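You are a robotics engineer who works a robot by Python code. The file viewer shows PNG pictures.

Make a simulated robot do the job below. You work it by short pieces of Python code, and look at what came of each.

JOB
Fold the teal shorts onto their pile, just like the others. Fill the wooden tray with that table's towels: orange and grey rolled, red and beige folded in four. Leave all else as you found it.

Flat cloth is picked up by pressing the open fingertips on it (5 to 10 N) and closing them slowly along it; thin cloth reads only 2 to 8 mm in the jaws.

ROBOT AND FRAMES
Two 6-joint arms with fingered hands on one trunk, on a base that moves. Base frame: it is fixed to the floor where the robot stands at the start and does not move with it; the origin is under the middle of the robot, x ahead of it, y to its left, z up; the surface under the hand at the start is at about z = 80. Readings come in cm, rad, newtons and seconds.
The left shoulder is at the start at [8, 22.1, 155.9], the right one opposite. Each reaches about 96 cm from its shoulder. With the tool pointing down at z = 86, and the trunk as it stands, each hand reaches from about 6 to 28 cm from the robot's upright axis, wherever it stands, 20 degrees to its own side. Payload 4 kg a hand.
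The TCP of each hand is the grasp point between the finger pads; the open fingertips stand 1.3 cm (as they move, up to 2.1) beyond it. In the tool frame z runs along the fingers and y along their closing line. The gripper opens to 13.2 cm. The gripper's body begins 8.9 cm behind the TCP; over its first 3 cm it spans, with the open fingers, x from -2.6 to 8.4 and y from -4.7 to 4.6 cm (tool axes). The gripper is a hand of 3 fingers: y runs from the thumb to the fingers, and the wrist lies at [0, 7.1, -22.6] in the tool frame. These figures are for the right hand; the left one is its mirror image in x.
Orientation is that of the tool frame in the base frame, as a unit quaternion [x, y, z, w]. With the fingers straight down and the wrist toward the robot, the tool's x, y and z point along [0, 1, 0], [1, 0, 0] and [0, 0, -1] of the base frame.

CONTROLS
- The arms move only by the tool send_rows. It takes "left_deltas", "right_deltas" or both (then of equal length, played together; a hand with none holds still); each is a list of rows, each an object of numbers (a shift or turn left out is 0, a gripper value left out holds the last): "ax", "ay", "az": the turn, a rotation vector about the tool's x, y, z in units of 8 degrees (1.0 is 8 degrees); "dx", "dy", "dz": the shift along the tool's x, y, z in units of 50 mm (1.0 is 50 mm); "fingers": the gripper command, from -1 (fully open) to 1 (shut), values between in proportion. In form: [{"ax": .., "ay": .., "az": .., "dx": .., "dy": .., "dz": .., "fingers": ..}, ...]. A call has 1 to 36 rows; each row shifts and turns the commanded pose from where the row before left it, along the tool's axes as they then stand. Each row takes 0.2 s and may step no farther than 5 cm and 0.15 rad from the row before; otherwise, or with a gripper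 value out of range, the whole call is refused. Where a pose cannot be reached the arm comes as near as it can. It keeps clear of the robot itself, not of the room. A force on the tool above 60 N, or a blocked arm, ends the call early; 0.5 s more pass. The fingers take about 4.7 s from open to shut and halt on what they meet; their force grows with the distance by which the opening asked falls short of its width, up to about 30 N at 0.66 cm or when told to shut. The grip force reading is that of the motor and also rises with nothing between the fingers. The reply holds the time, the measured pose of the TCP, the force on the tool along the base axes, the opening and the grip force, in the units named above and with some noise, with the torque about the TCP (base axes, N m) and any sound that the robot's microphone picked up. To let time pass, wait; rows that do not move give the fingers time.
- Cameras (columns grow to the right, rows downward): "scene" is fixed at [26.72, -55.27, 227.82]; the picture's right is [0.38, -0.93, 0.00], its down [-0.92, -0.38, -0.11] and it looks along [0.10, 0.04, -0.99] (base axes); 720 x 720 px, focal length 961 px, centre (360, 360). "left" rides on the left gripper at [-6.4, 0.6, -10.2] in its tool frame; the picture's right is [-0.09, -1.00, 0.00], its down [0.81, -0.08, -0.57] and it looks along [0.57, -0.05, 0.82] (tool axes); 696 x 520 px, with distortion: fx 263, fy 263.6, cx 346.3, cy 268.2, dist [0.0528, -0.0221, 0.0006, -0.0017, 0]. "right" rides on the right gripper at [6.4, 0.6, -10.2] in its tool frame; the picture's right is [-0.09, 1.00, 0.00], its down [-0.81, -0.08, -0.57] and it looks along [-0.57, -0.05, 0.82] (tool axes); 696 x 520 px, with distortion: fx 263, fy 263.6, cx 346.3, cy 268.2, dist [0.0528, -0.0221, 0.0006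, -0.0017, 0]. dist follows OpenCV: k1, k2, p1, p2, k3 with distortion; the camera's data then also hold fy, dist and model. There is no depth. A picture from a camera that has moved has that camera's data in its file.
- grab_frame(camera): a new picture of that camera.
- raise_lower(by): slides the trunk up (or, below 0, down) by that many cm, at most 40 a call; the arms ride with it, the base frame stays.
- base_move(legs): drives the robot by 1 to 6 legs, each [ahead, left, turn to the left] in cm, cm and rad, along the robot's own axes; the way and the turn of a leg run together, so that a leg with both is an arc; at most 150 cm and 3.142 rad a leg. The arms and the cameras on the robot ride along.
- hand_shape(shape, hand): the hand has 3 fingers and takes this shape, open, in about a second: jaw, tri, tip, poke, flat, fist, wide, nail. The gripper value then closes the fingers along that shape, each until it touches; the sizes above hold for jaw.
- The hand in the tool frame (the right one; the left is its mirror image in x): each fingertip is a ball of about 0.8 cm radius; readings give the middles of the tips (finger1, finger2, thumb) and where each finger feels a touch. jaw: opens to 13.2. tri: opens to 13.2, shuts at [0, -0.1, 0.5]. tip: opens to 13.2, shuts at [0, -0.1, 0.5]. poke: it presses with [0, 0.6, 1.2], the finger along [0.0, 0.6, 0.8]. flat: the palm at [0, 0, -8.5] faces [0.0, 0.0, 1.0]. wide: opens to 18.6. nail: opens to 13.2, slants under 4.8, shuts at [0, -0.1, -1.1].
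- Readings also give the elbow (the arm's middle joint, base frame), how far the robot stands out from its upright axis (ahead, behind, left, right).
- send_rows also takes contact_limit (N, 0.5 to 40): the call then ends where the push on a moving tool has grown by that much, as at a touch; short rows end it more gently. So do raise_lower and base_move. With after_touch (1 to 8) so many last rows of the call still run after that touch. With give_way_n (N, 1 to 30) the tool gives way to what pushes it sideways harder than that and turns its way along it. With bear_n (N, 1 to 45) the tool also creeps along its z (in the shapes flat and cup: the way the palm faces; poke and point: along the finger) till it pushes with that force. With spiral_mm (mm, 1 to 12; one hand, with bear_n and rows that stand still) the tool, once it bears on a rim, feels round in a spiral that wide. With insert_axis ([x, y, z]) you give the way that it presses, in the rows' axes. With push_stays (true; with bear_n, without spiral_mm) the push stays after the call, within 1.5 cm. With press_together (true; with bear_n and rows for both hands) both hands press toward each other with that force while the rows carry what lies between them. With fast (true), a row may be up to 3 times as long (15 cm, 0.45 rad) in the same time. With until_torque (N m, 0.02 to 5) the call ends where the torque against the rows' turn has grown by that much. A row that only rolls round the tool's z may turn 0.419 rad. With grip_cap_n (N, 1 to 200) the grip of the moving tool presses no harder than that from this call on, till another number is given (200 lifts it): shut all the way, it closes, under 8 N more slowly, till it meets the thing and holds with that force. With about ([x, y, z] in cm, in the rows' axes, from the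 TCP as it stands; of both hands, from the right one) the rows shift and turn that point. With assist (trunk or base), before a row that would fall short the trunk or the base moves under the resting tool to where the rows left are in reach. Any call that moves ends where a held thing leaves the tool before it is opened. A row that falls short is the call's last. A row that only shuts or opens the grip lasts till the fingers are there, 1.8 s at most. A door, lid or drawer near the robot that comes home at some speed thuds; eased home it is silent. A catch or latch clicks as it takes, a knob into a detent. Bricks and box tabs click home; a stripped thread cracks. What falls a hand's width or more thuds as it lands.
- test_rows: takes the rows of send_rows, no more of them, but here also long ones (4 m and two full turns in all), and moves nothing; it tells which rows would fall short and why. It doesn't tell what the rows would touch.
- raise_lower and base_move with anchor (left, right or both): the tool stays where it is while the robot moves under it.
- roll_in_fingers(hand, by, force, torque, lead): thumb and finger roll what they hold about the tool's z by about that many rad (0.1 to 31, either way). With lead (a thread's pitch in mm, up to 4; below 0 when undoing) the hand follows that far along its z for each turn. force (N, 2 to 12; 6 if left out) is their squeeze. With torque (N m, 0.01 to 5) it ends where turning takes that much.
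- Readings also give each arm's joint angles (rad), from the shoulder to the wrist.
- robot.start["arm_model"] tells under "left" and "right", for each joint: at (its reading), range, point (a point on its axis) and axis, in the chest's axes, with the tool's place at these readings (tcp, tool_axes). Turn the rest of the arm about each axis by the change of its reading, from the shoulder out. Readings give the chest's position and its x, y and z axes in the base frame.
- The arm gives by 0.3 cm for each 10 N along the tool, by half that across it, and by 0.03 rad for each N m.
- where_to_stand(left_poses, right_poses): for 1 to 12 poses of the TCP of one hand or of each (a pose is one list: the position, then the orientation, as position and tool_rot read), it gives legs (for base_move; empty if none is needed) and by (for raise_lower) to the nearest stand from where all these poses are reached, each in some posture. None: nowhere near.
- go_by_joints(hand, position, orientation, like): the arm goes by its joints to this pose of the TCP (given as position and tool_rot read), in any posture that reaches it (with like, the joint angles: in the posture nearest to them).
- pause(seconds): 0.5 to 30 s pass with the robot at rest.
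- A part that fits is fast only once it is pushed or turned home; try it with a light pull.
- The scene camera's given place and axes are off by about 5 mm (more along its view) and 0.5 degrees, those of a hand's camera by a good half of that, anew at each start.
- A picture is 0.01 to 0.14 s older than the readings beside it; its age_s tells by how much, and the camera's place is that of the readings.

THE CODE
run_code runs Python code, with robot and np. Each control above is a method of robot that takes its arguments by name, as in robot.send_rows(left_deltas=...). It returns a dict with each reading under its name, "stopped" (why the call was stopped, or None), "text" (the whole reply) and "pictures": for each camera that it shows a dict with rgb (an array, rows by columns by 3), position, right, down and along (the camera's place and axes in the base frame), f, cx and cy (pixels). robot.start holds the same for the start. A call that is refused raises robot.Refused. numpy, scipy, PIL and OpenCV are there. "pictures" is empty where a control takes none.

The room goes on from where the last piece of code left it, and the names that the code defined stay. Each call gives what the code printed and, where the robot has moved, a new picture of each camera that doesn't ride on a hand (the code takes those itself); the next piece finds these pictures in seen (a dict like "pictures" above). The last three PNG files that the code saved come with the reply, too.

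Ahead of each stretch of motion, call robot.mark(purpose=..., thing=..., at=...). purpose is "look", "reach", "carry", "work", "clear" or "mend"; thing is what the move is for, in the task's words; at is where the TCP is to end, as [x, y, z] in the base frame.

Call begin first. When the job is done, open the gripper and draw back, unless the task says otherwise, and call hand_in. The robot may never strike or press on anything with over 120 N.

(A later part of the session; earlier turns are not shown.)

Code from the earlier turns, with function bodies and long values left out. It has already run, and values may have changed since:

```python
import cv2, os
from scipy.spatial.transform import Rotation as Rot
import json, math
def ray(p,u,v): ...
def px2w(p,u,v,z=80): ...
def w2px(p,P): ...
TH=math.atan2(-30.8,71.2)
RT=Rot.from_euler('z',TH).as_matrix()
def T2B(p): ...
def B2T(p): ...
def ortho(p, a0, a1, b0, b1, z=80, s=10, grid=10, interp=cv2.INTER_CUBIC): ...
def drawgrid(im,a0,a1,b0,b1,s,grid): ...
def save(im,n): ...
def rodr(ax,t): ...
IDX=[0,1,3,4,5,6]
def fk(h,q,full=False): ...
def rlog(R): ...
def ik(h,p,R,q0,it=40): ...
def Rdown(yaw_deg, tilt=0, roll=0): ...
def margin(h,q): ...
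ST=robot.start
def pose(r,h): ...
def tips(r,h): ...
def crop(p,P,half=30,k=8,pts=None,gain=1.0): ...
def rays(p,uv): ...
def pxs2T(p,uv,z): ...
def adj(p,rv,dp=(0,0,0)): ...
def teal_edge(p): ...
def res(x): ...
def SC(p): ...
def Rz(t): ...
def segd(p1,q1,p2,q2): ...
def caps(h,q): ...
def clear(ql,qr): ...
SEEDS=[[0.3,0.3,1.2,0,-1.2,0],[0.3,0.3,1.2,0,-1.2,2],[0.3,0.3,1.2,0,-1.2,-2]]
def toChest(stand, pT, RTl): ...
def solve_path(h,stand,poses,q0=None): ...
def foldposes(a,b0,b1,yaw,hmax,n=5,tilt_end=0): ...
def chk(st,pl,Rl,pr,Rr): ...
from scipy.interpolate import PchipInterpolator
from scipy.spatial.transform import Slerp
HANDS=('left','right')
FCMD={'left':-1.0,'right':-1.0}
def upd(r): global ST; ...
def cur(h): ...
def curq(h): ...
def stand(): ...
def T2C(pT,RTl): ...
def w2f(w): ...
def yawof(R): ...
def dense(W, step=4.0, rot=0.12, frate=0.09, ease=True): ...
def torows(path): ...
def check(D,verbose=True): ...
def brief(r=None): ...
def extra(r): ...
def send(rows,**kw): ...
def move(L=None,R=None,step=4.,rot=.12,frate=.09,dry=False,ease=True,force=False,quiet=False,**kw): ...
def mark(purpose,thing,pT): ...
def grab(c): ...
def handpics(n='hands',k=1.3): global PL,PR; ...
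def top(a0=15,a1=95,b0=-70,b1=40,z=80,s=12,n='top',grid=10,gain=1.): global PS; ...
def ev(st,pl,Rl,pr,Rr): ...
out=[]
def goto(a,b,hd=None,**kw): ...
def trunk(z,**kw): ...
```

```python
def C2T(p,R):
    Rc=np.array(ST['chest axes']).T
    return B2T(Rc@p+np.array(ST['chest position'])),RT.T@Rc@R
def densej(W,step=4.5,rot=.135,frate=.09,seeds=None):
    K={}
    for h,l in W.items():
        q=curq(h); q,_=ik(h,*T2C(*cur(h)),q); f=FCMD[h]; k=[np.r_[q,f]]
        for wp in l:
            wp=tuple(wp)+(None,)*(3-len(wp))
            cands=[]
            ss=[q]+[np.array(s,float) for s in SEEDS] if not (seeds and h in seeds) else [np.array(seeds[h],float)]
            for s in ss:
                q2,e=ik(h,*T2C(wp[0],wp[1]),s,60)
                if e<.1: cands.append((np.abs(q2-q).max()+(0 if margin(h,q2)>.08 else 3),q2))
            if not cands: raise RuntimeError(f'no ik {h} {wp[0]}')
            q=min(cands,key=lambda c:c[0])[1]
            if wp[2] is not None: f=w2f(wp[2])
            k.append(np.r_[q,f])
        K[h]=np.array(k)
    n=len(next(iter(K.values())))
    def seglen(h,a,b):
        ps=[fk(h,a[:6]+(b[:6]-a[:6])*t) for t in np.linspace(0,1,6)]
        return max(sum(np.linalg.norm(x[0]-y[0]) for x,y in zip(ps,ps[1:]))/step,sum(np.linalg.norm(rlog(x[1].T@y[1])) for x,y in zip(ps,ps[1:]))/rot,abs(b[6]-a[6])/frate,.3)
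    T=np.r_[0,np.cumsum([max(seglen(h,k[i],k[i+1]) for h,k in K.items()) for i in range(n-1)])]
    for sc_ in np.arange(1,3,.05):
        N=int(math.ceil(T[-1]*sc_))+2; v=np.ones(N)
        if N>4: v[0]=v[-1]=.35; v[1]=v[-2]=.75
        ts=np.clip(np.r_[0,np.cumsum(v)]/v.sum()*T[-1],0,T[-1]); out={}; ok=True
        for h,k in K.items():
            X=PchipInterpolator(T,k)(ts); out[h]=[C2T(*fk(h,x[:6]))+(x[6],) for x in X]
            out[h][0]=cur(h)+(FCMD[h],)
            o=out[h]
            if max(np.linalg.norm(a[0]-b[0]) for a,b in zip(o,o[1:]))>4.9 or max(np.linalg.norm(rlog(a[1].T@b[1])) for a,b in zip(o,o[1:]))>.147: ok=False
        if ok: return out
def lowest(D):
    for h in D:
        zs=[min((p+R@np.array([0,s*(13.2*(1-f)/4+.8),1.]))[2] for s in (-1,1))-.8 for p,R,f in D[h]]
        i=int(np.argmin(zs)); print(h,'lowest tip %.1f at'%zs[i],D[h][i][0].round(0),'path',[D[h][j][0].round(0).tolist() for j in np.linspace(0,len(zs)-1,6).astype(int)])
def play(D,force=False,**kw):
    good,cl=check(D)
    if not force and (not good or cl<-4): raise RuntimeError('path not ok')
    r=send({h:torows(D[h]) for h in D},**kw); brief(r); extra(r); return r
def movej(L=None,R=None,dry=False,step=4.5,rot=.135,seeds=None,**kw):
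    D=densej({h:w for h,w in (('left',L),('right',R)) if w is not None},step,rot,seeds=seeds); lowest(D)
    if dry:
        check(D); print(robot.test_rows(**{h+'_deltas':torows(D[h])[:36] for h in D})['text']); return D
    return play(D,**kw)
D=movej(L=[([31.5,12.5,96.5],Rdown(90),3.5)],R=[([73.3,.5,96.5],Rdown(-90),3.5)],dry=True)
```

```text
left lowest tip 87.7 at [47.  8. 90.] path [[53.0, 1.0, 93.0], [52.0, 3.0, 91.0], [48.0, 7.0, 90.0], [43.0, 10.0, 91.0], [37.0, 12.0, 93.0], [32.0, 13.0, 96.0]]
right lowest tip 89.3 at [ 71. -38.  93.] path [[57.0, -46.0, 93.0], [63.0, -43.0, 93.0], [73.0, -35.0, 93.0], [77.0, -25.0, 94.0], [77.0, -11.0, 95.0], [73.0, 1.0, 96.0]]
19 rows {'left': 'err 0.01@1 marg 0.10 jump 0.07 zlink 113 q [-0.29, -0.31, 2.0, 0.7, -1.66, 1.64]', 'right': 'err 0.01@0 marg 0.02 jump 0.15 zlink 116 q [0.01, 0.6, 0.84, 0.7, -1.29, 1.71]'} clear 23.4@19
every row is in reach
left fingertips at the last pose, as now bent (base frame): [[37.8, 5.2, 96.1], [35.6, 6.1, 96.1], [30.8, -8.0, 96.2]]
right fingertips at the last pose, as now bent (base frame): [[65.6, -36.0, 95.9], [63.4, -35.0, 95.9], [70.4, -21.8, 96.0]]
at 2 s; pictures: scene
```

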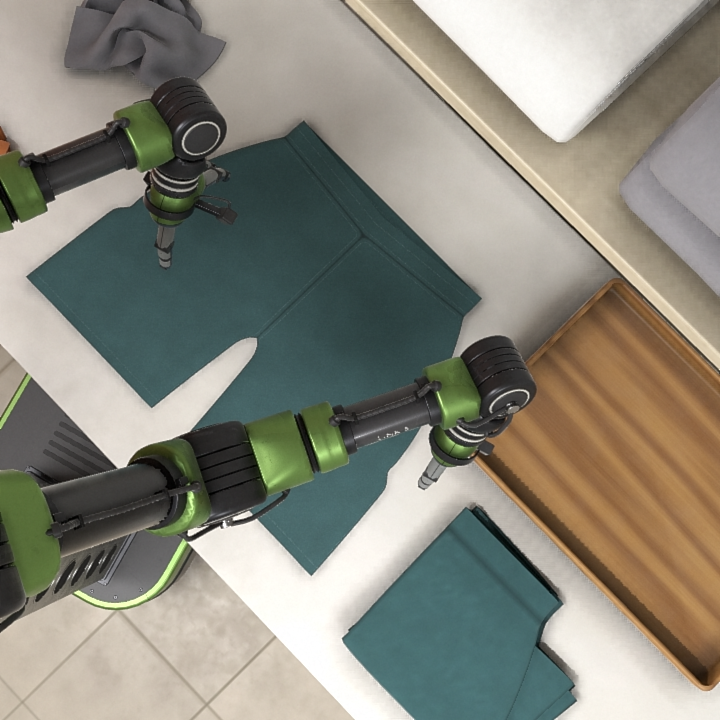

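```python
play(D)
handpics('h1'); HL1,HR1=PL,PR
trunk(145.5)
handpics('h2')
print(ST['left_fingertips'],ST['right_fingertips'])
save(np.hstack([ortho(PL,22,42,3,23,s=30,grid=5),ortho(PR,63,83,-10,10,s=30,grid=5)]),'o')
```

```text
19 rows {'left': 'err 0.01@1 marg 0.10 jump 0.07 zlink 113 q [-0.29, -0.31, 2.0, 0.7, -1.66, 1.64]', 'right': 'err 0.01@0 marg 0.02 jump 0.15 zlink 116 q [0.01, 0.6, 0.84, 0.7, -1.29, 1.71]'} clear 23.4@19
L [31.5 12.3 96.6] yaw 90 z [-0.  0. -1.] w 3.51 g 0.1 F [ 0.4 -0.2 -0.2] tipz [96.1 96.1 96.2]
R [73.3  0.4 96.4] yaw -90 z [-0. -0. -1.] w 3.47 g 0.0 F [0.1 0.2 0.4] tipz [95.9 95.9 96. ]
t 7.2 stand [  4.2  -4.4  16.7 155.9] stopped: None
  | left joints allow a turn about the tool's z of: [0.524, -1.222]
  | right joints allow a turn about the tool's z of: [1.047, -0.524]
L [31.4 12.4 86.2] yaw 90 z [-0.  0. -1.] w 3.51 g 0.0 F [-0.2 -0.2  0.5] tipz [85.7 85.7 85.8]
R [73.2  0.4 86.1] yaw -90 z [-0. -0. -1.] w 3.47 g 0.0 F [-0.1  0.1  0.3] tipz [85.6 85.6 85.6]
t 9.2 stand [  4.2  -4.4  16.7 145.5] stopped: None
[[-1.23, 2.47, 0.48], [1.23, 2.56, 0.51], [0.01, -2.63, 0.38]] [[1.24, 2.45, 0.51], [-1.19, 2.55, 0.53], [-0.03, -2.61, 0.44]]
at 9 s; pictures: scene, h1.png, h2.png, o.png
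```

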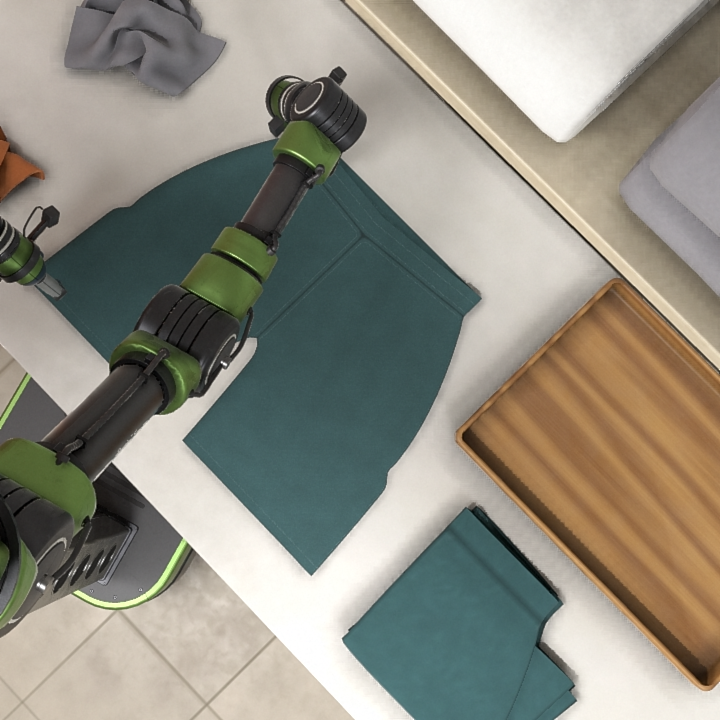

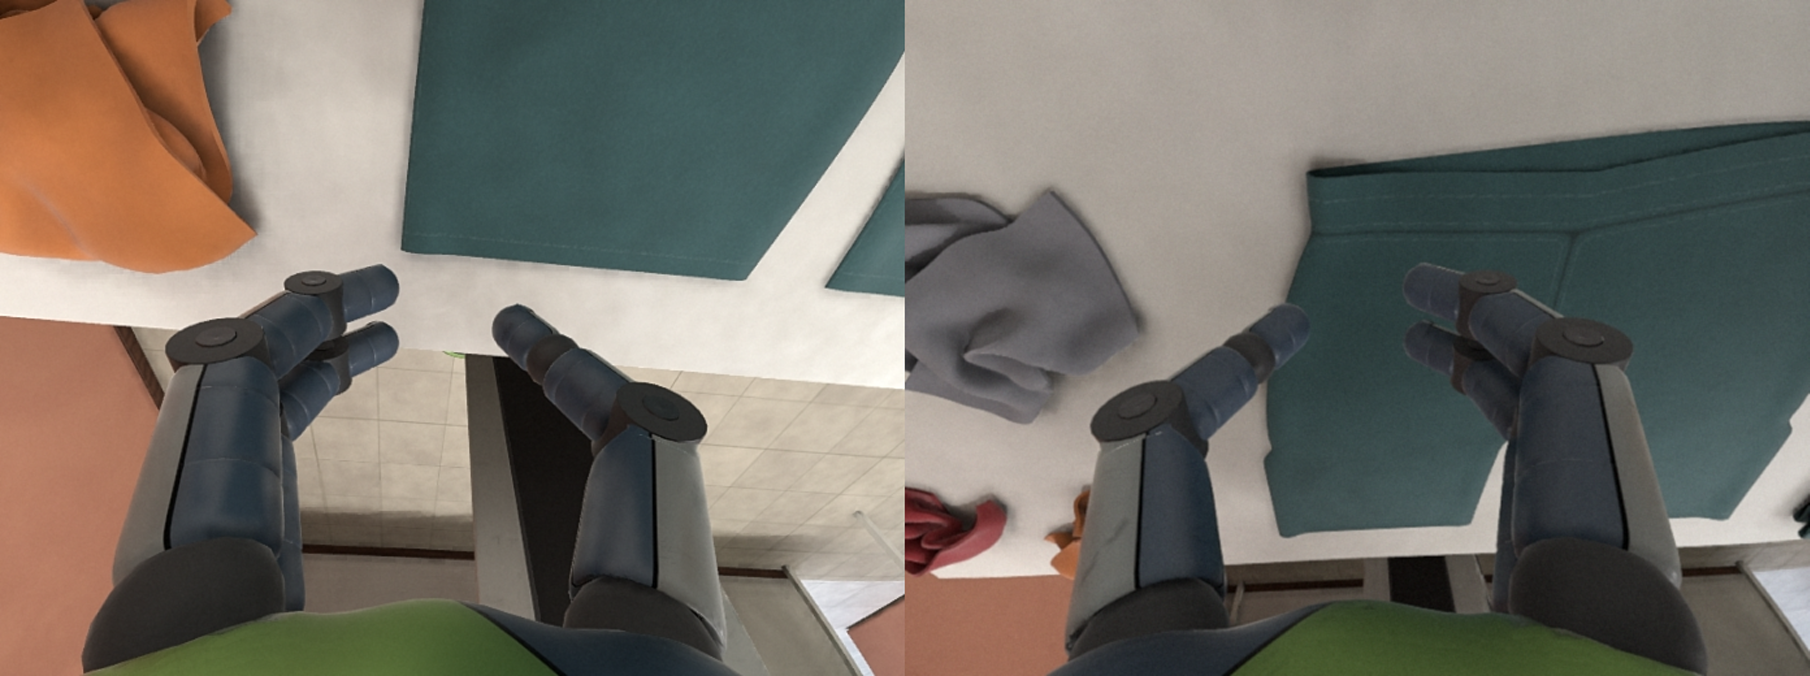

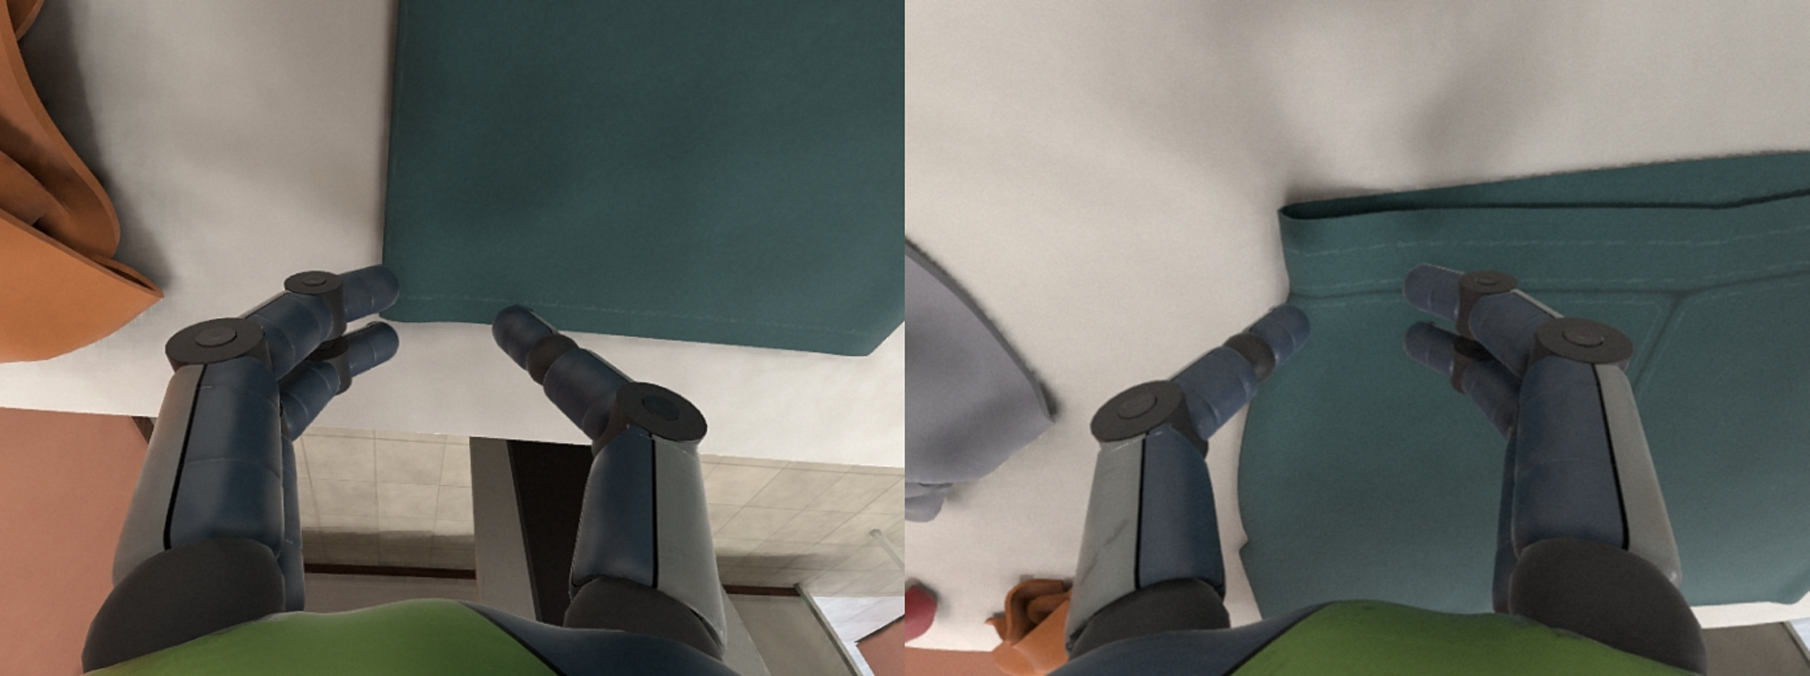

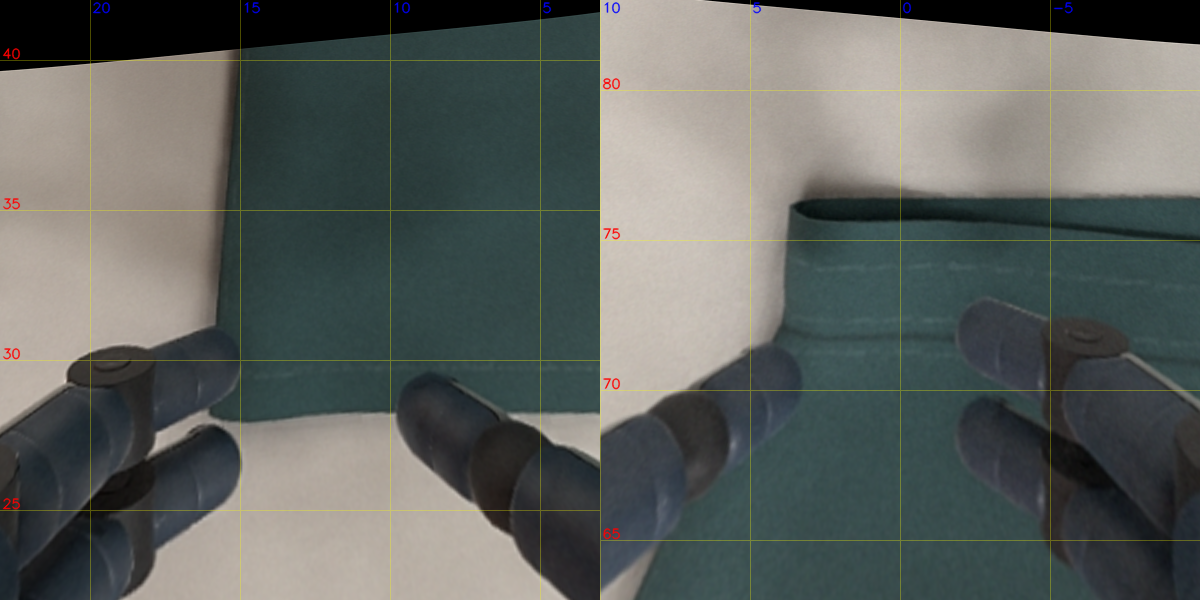

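```python
def pinch(hs,bear=6,settle=4,rate=.35,shift=None,extra_rows=3,**kw):
    rows={}
    n=max(int(math.ceil(13.2*(1-FCMD[h])/2/rate)) for h in hs)
    for h in hs:
        f0=FCMD[h]; d=np.zeros(3)
        if shift and h in shift: d=cur(h)[1].T@np.array(shift[h],float)/5/n
        rows[h]=[dict(fingers=f0)]*settle+[dict(fingers=float(f0+(1-f0)*(i+1)/n),dx=float(d[0]),dy=float(d[1]),dz=float(d[2])) for i in range(n)]+[dict(fingers=1.)]*extra_rows
    r=send(rows,bear_n=bear,**kw); brief(r); extra(r); return r
mark('reach','teal shorts',[31.5,14.2,81])
move(L=[([31.5,14.2,83.5],Rdown(90,4)),([31.5,14.2,81.7],None)],R=[([73.3,2.0,83.5],Rdown(-90,-4)),([73.3,2.0,81.7],None)],step=2)
r=send({h:[dict(fingers=FCMD[h])]*5 for h in HANDS},bear_n=6); brief(); extra(r)
handpics('h1')
pinch(HANDS,settle=1)
handpics('h2')
```

```text
5 rows {'left': 'err 0.01@5 marg 0.33 jump 0.06 zlink 104 q [-0.17, -0.3, 1.84, 0.76, -1.64, 1.46]', 'right': 'err 0.00@4 marg 0.43 jump 0.11 zlink 105 q [-0.04, 0.74, 0.47, 0.68, -1.08, 1.62]'} clear 23.2@0
L [31.5 14.2 81.7] yaw 90 z [ 0.01 -0.07 -1.  ] w 3.51 g 0.1 F [0.  0.  0.4] tipz [81.  81.  81.5]
R [73.3  2.1 81.7] yaw -90 z [ 0.   -0.07 -1.  ] w 3.47 g 0.0 F [0.1 0.3 0.4] tipz [81.3 81.3 81.1]
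t 10.8 stand [  4.2  -4.4  16.7 145.5] stopped: None
  | left joints allow a turn about the tool's z of: [0.524, -1.222]
  | right joints allow a turn about the tool's z of: [1.047, 0.0]
L [31.5 14.2 81.5] yaw 90 z [ 0.   -0.06 -1.  ] w 3.51 g 0.1 F [-1.2  0.7  7.5] tipz [80.9 80.9 81.3]
R [73.4  2.1 81.6] yaw -90 z [ 0.   -0.06 -1.  ] w 3.55 g 0.0 F [-2.   0.4  6.3] tipz [81.2 81.2 81. ]
t 12.0 stand [  4.2  -4.4  16.7 145.5] stopped: None
  | left_mean force: [-0.42, 0.85, 4.66]
  | left_touch: [[-0.97, 2.35, 1.42], [1.37, 2.42, 1.38], -]
  | right_mean force: [-0.83, 0.59, 4.4]
  | right_touch: [-, -, [-0.21, -2.81, 1.35]]
  | left joints allow a turn about the tool's z of: [0.698, -1.222]
  | right joints allow a turn about the tool's z of: [1.047, 0.0]
L [31.5 14.1 81.2] yaw 90 z [ 0.01 -0.07 -1.  ] w 0.31 g 30.7 F [0.1 0.7 6.4] tipz [80.9 80.9 81.1]
R [73.3  2.  81.4] yaw -90 z [ 0.01 -0.07 -1.  ] w 0.82 g 29.8 F [-1.  -1.3  5.4] tipz [81.2 81.1 81.3]
t 19.2 stand [  4.2  -4.4  16.7 145.5] stopped: None
  | left_mean force: [-0.02, -0.05, 5.51]
  | right_mean force: [-0.98, -0.16, 5.79]
  | left joints allow a turn about the tool's z of: [0.698, -1.222]
  | right joints allow a turn about the tool's z of: [1.047, 0.0]
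at 19 s; pictures: scene, h1.png, h2.png
```

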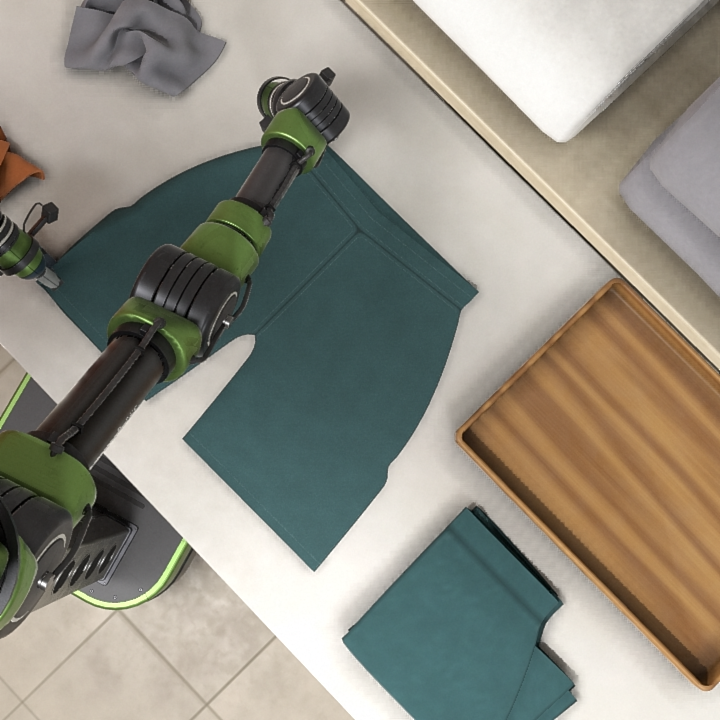

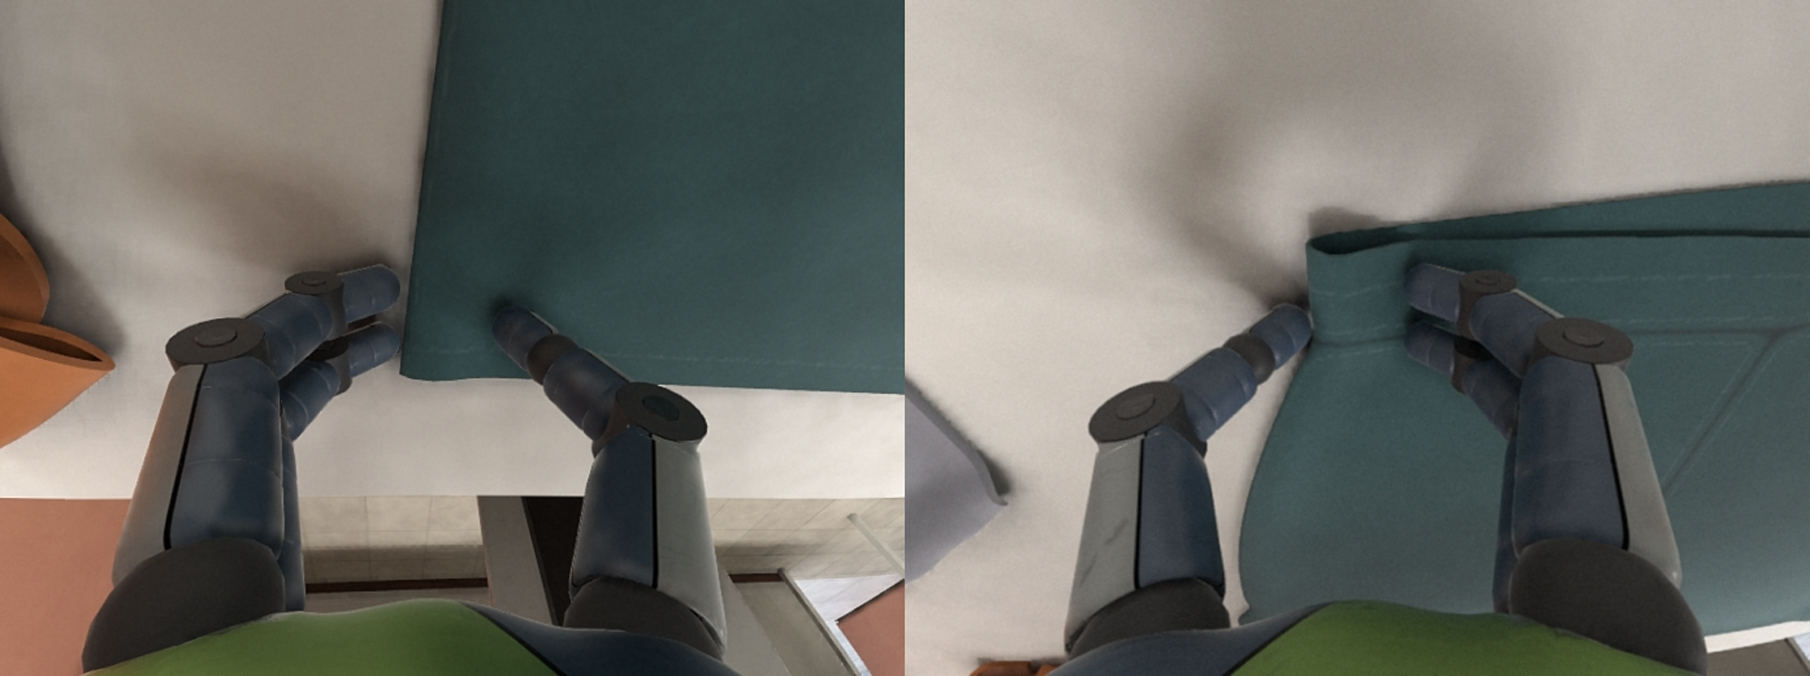

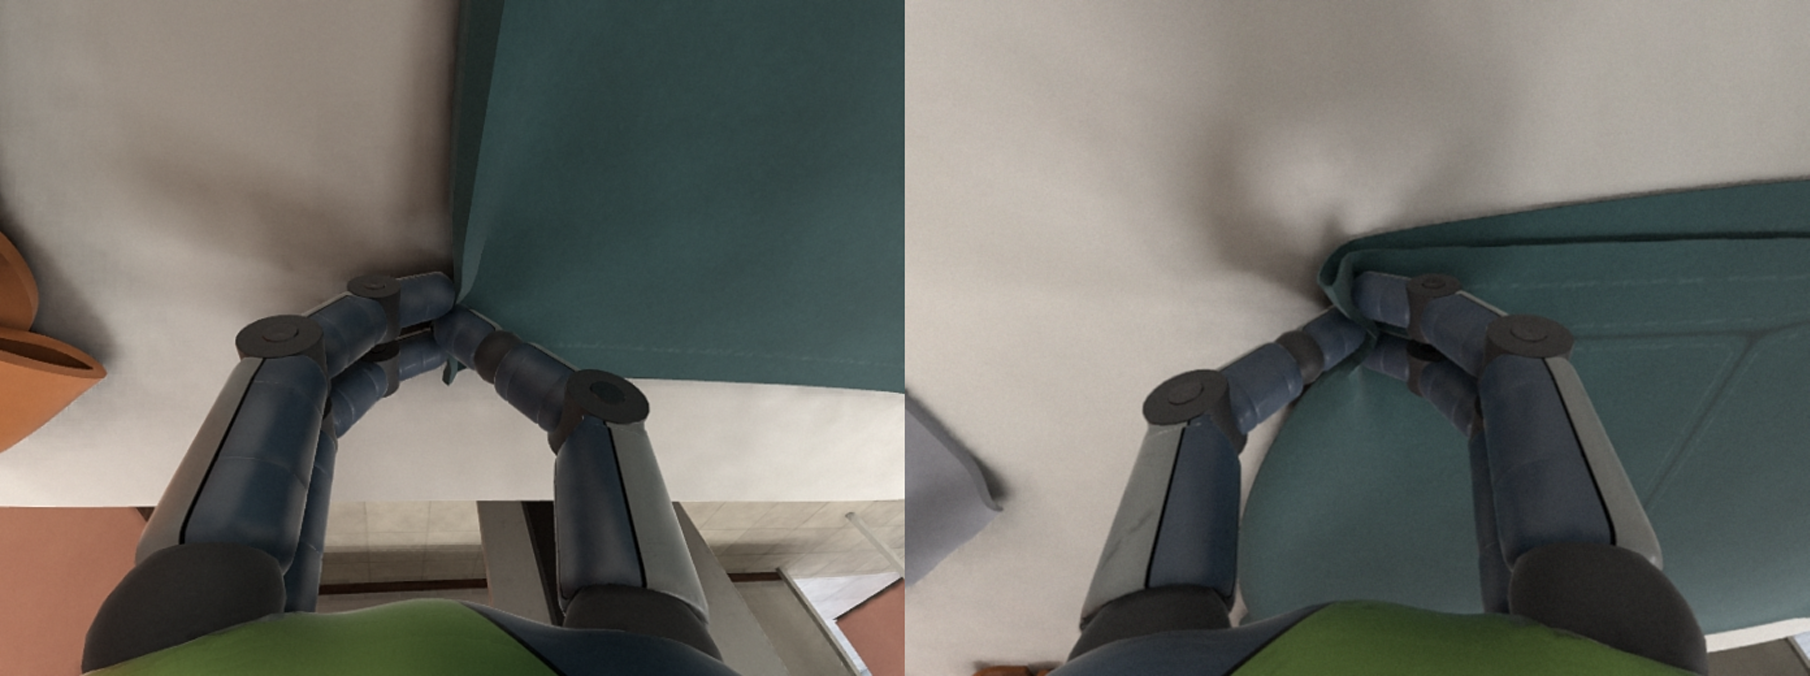

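```python
top(n='t0')
mark('work','teal shorts',[31.5,-45,83])
move(L=[([31.5,13,86],Rdown(90,0)),([31.5,3,97],Rdown(90,-12))],R=[([73.3,1.4,84],Rdown(-90,0)),([73.3,-1.5,89],Rdown(-90,12))],step=2.5)
handpics('h2'); top(n='t1')
```

```text
10 rows {'left': 'err 0.00@0 marg 0.22 jump 0.10 zlink 103 q [-0.79, -0.15, 2.21, 0.44, -1.79, 2.22]', 'right': 'err 0.00@2 marg 0.46 jump 0.11 zlink 104 q [0.12, 0.54, 0.98, 0.91, -1.4, 1.63]'} clear 10.1@10
L [31.6  3.1 96.8] yaw 90 z [-0.01  0.2  -0.98] w 0.31 g 29.8 F [-0.   0.3 -0.8] tipz [96.6 96.6 96.6]
R [73.3 -1.6 88.7] yaw -90 z [-0.01  0.21 -0.98] w 0.78 g 30.2 F [-1.  -0.4 -0.2] tipz [88.4 88.3 88.8]
t 21.7 stand [  4.2  -4.4  16.7 145.5] stopped: None
  | left joints allow a turn about the tool's z of: [0.349, -0.698]
  | right joints allow a turn about the tool's z of: [1.047, -1.047]
at 22 s; pictures: scene, t0.png, h2.png, t1.png
```

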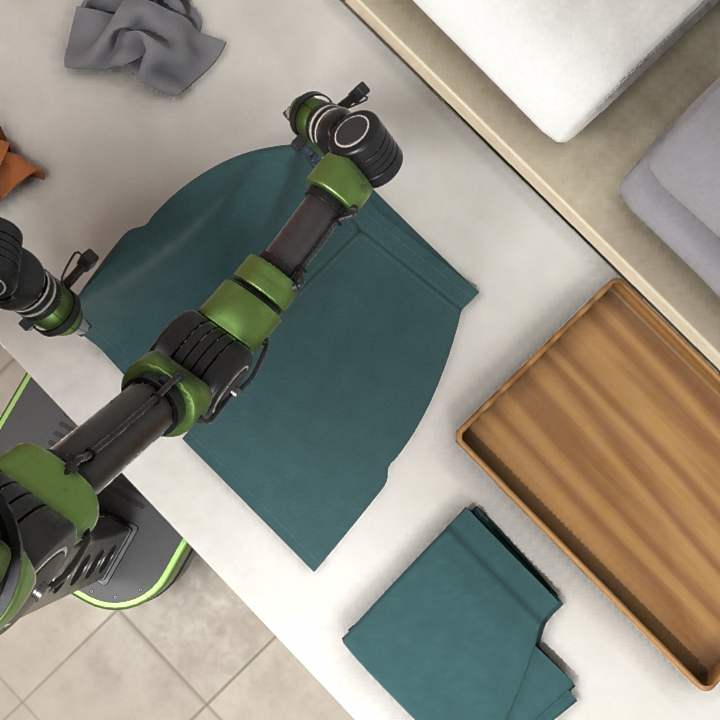

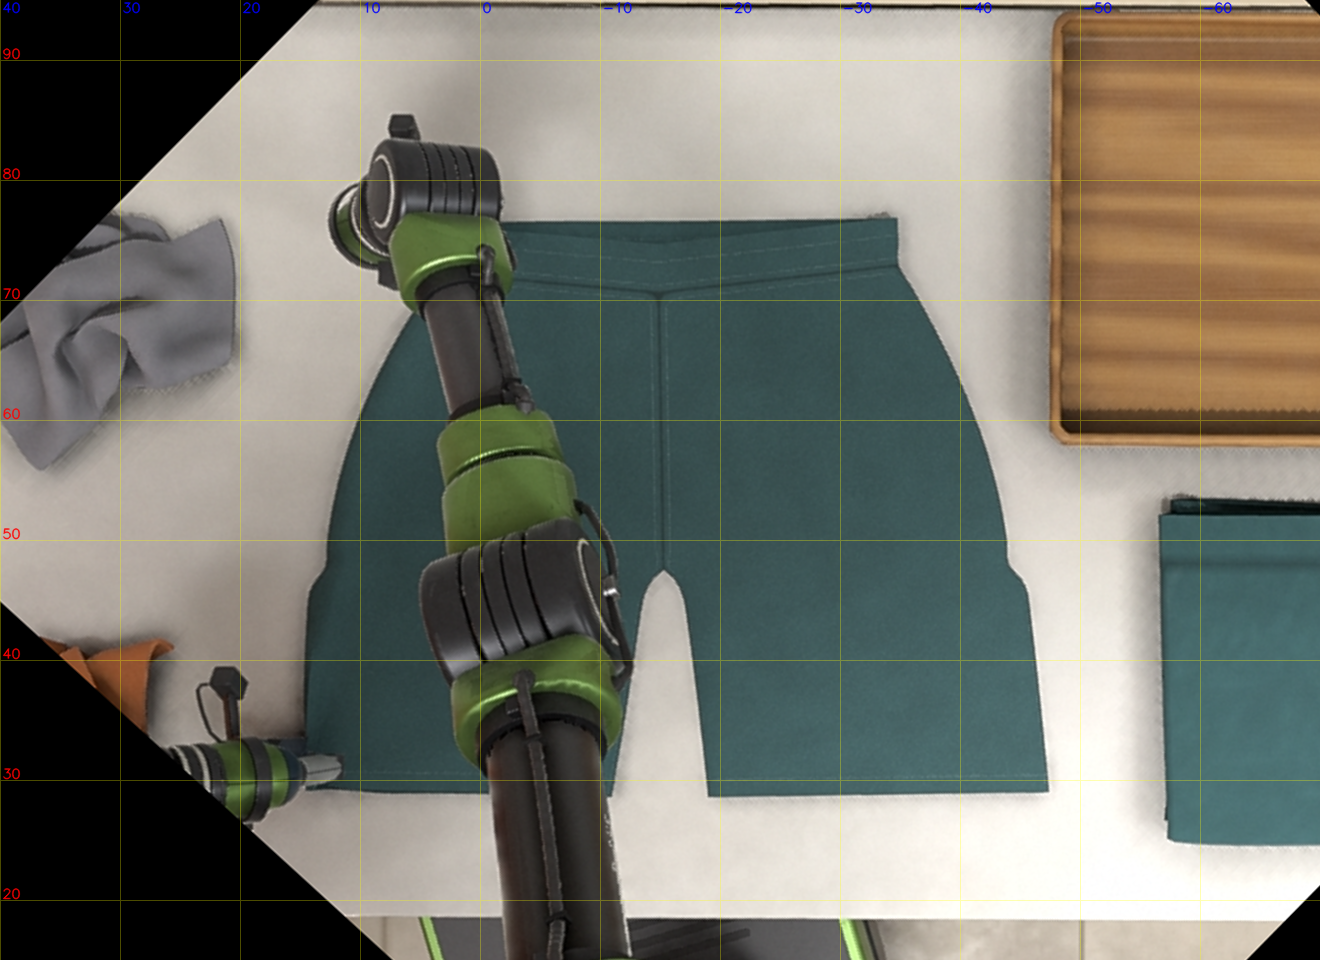

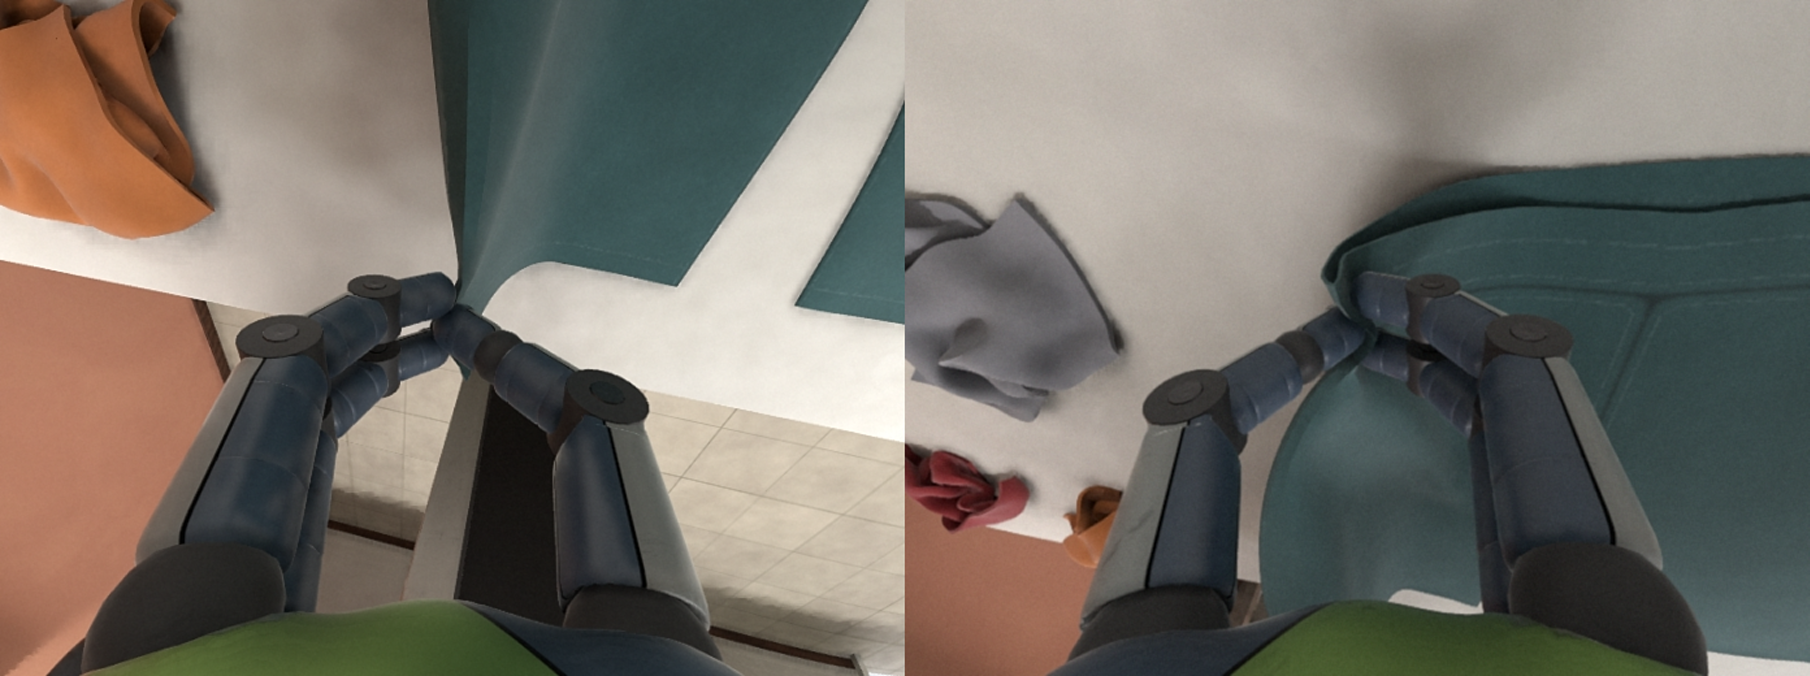

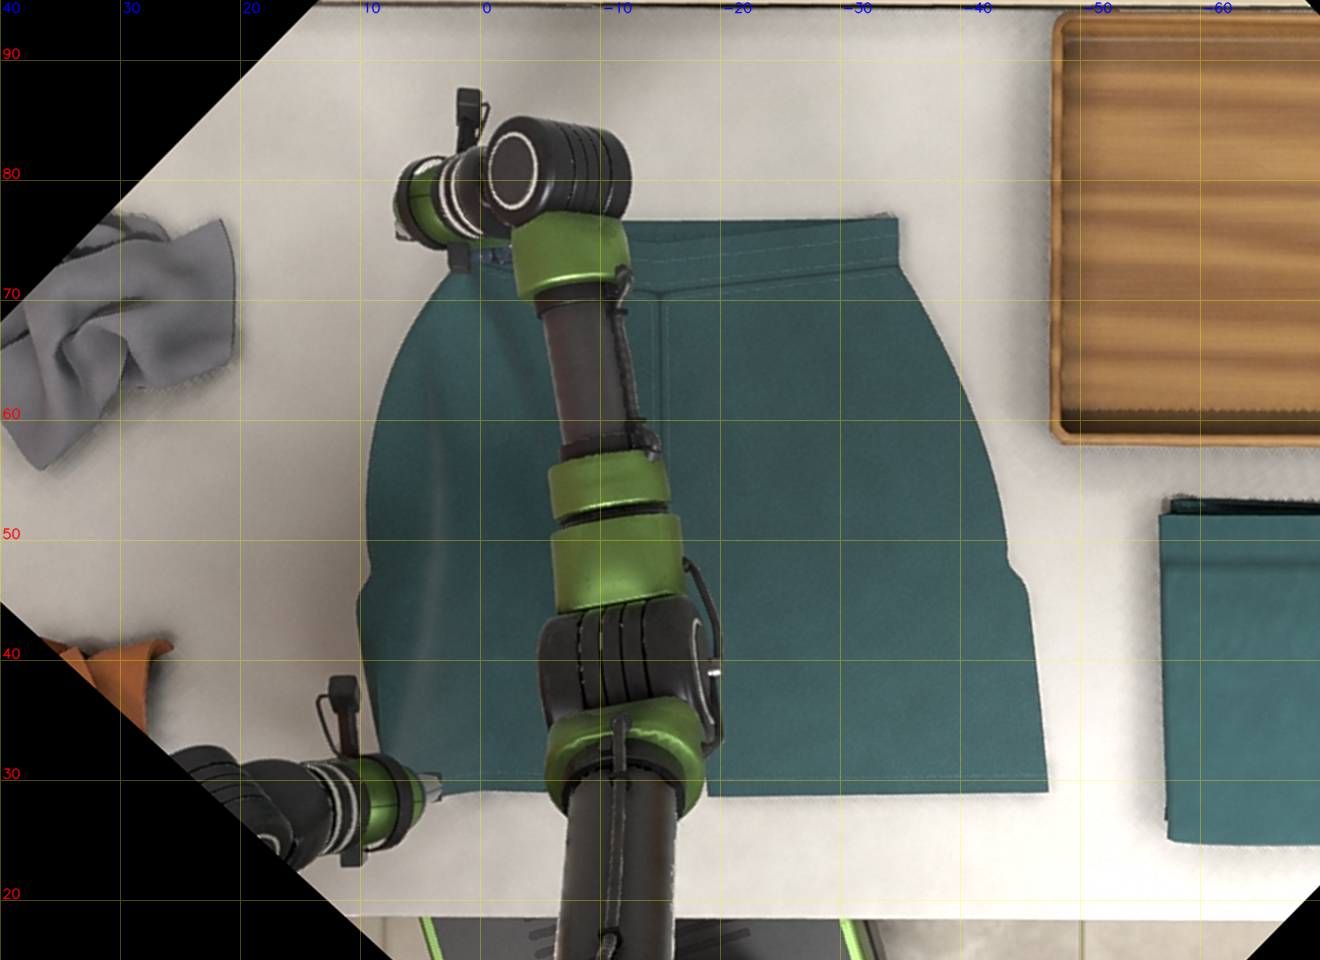

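```python
goto(4.2,-31.4)
handpics('h2'); top(n='t1')
D=move(L=[([31.5,-37,91],Rdown(90,-22)),([31.8,-45,84],Rdown(90,-28))],R=[([73.5,-31,86.5],Rdown(-90,26)),([73.6,-33,83.5],Rdown(-90,35))],step=2.5,dry=True)
```

```text
L [ 31.5 -23.8  96.8] yaw 90 z [-0.01  0.2  -0.98] w 0.31 g 30.1 F [ 0.3  0.  -0.4] tipz [96.6 96.7 96.6]
R [ 73.2 -28.5  88.8] yaw -90 z [-0.01  0.21 -0.98] w 0.78 g 30.0 F [-1.  -0.3  0.1] tipz [88.4 88.3 88.8]
t 24.5 stand [  3.9 -30.7  16.6 145.5] stopped: None
13 rows {'left': 'err 0.00@0 marg 0.23 jump 0.12 zlink 107 q [-1.3, 0.33, 1.24, 0.11, -1.39, 2.57]', 'right': 'err 1.21@13 marg 0.11 jump 0.31 zlink 99 q [0.33, 0.6, 0.54, 1.31, -1.48, 1.15]'} clear -0.5@8
right hand would fall short: row 12 (row 12: the arm is stretched; short by 0.6 cm and 0.017 rad; the last pose is in reach with the trunk moved by -10.0 cm; with assist the robot looks for a place from which the rows are in reach)
left fingertips at the last pose, as now bent (base frame): [[12.6, -53.9, 84.0], [10.4, -52.9, 84.0], [11.2, -54.2, 83.7]]
right fingertips at the last pose, as now bent (base frame): [[55.4, -60.4, 83.0], [53.2, -59.4, 82.9], [54.6, -59.2, 83.8]]
at 25 s; pictures: scene, h2.png, t1.png
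```

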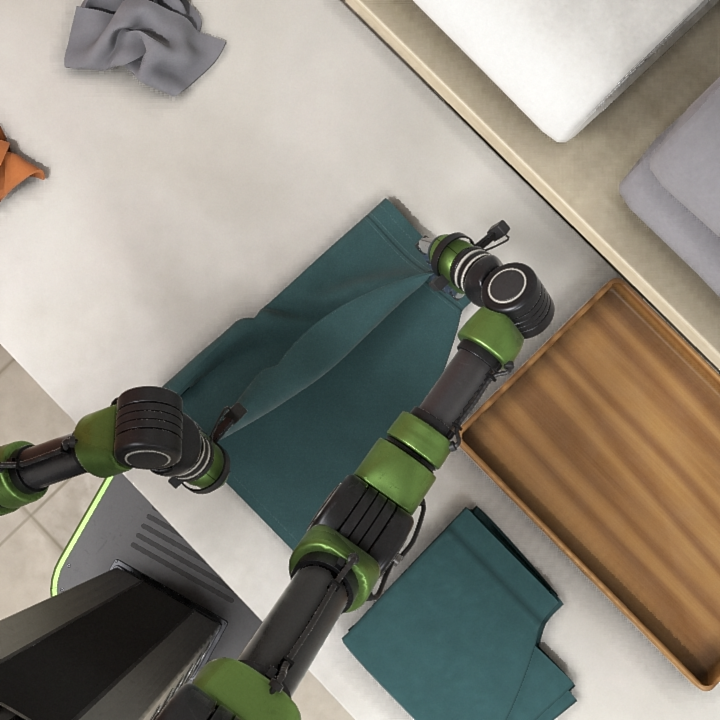

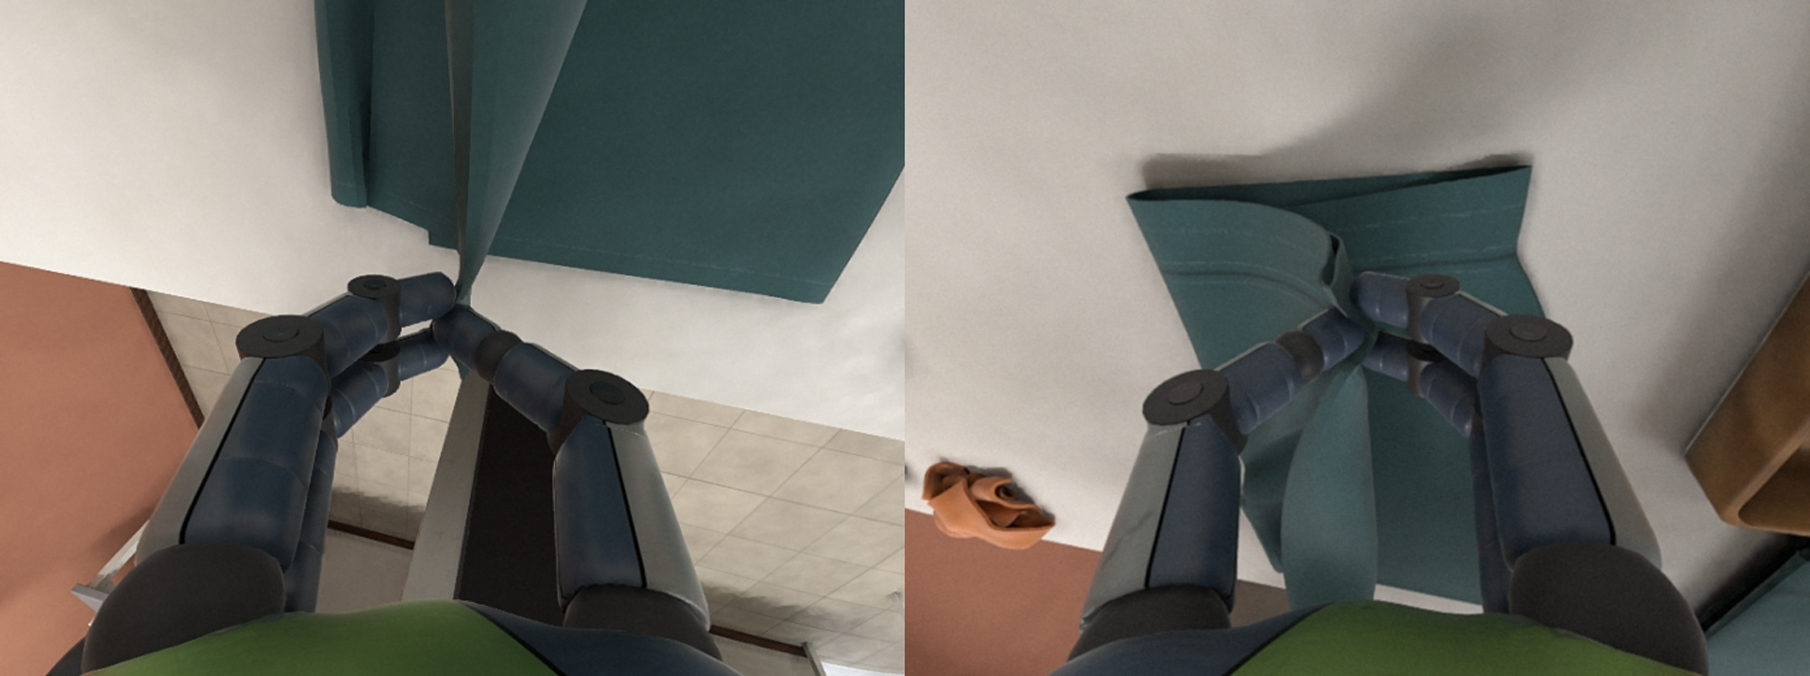

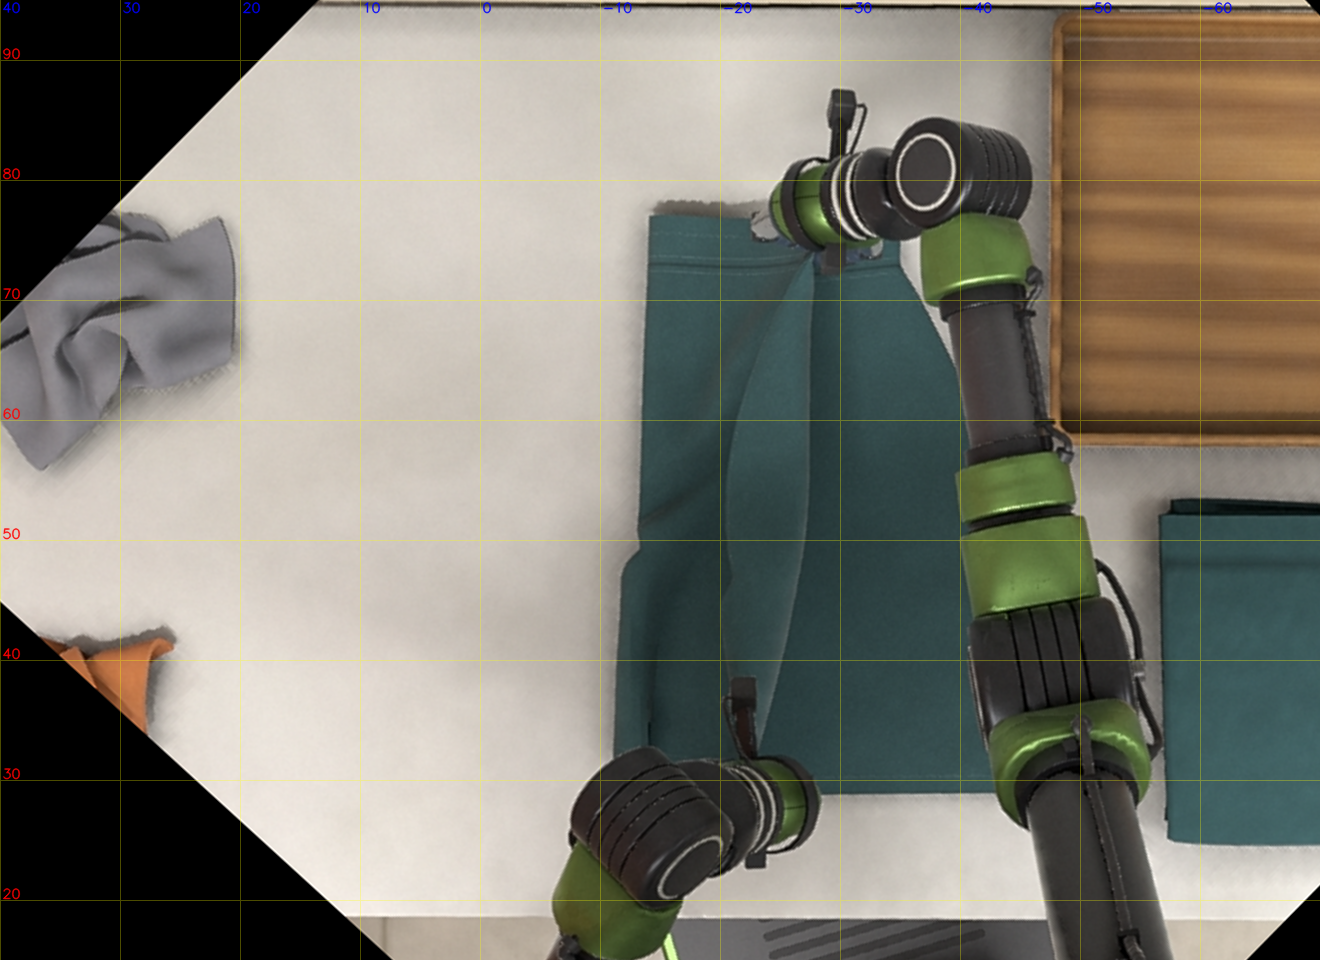

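```python
move(L=[([30.6,-36,94],Rdown(90,-30))],R=[([74.0,-30,87.5],Rdown(-90,35))],step=2.5)
handpics('h2'); top(n='t1')
```

```text
8 rows {'left': 'err 0.00@0 marg 0.22 jump 0.08 zlink 108 q [-1.22, 0.14, 1.78, 0.11, -1.78, 2.53]', 'right': 'err 0.01@0 marg 0.51 jump 0.09 zlink 102 q [0.28, 0.65, 0.54, 1.33, -1.46, 1.21]'} clear -0.5@8
L [ 30.6 -36.1  94. ] yaw 90 z [-0.    0.5  -0.87] w 0.27 g 30.1 F [ 0.4  0.8 -0.8] tipz [94.  94.  93.6]
R [ 74.  -30.1  87.4] yaw -90 z [ 0.    0.57 -0.82] w 0.78 g 29.8 F [-2.  -1.7  0.5] tipz [86.9 86.8 87.7]
t 26.8 stand [  3.9 -30.7  16.6 145.5] stopped: None
  | left joints allow a turn about the tool's z of: [0.524, -0.524]
  | right joints allow a turn about the tool's z of: [0.349, -0.175]
at 27 s; pictures: scene, h2.png, t1.png
```

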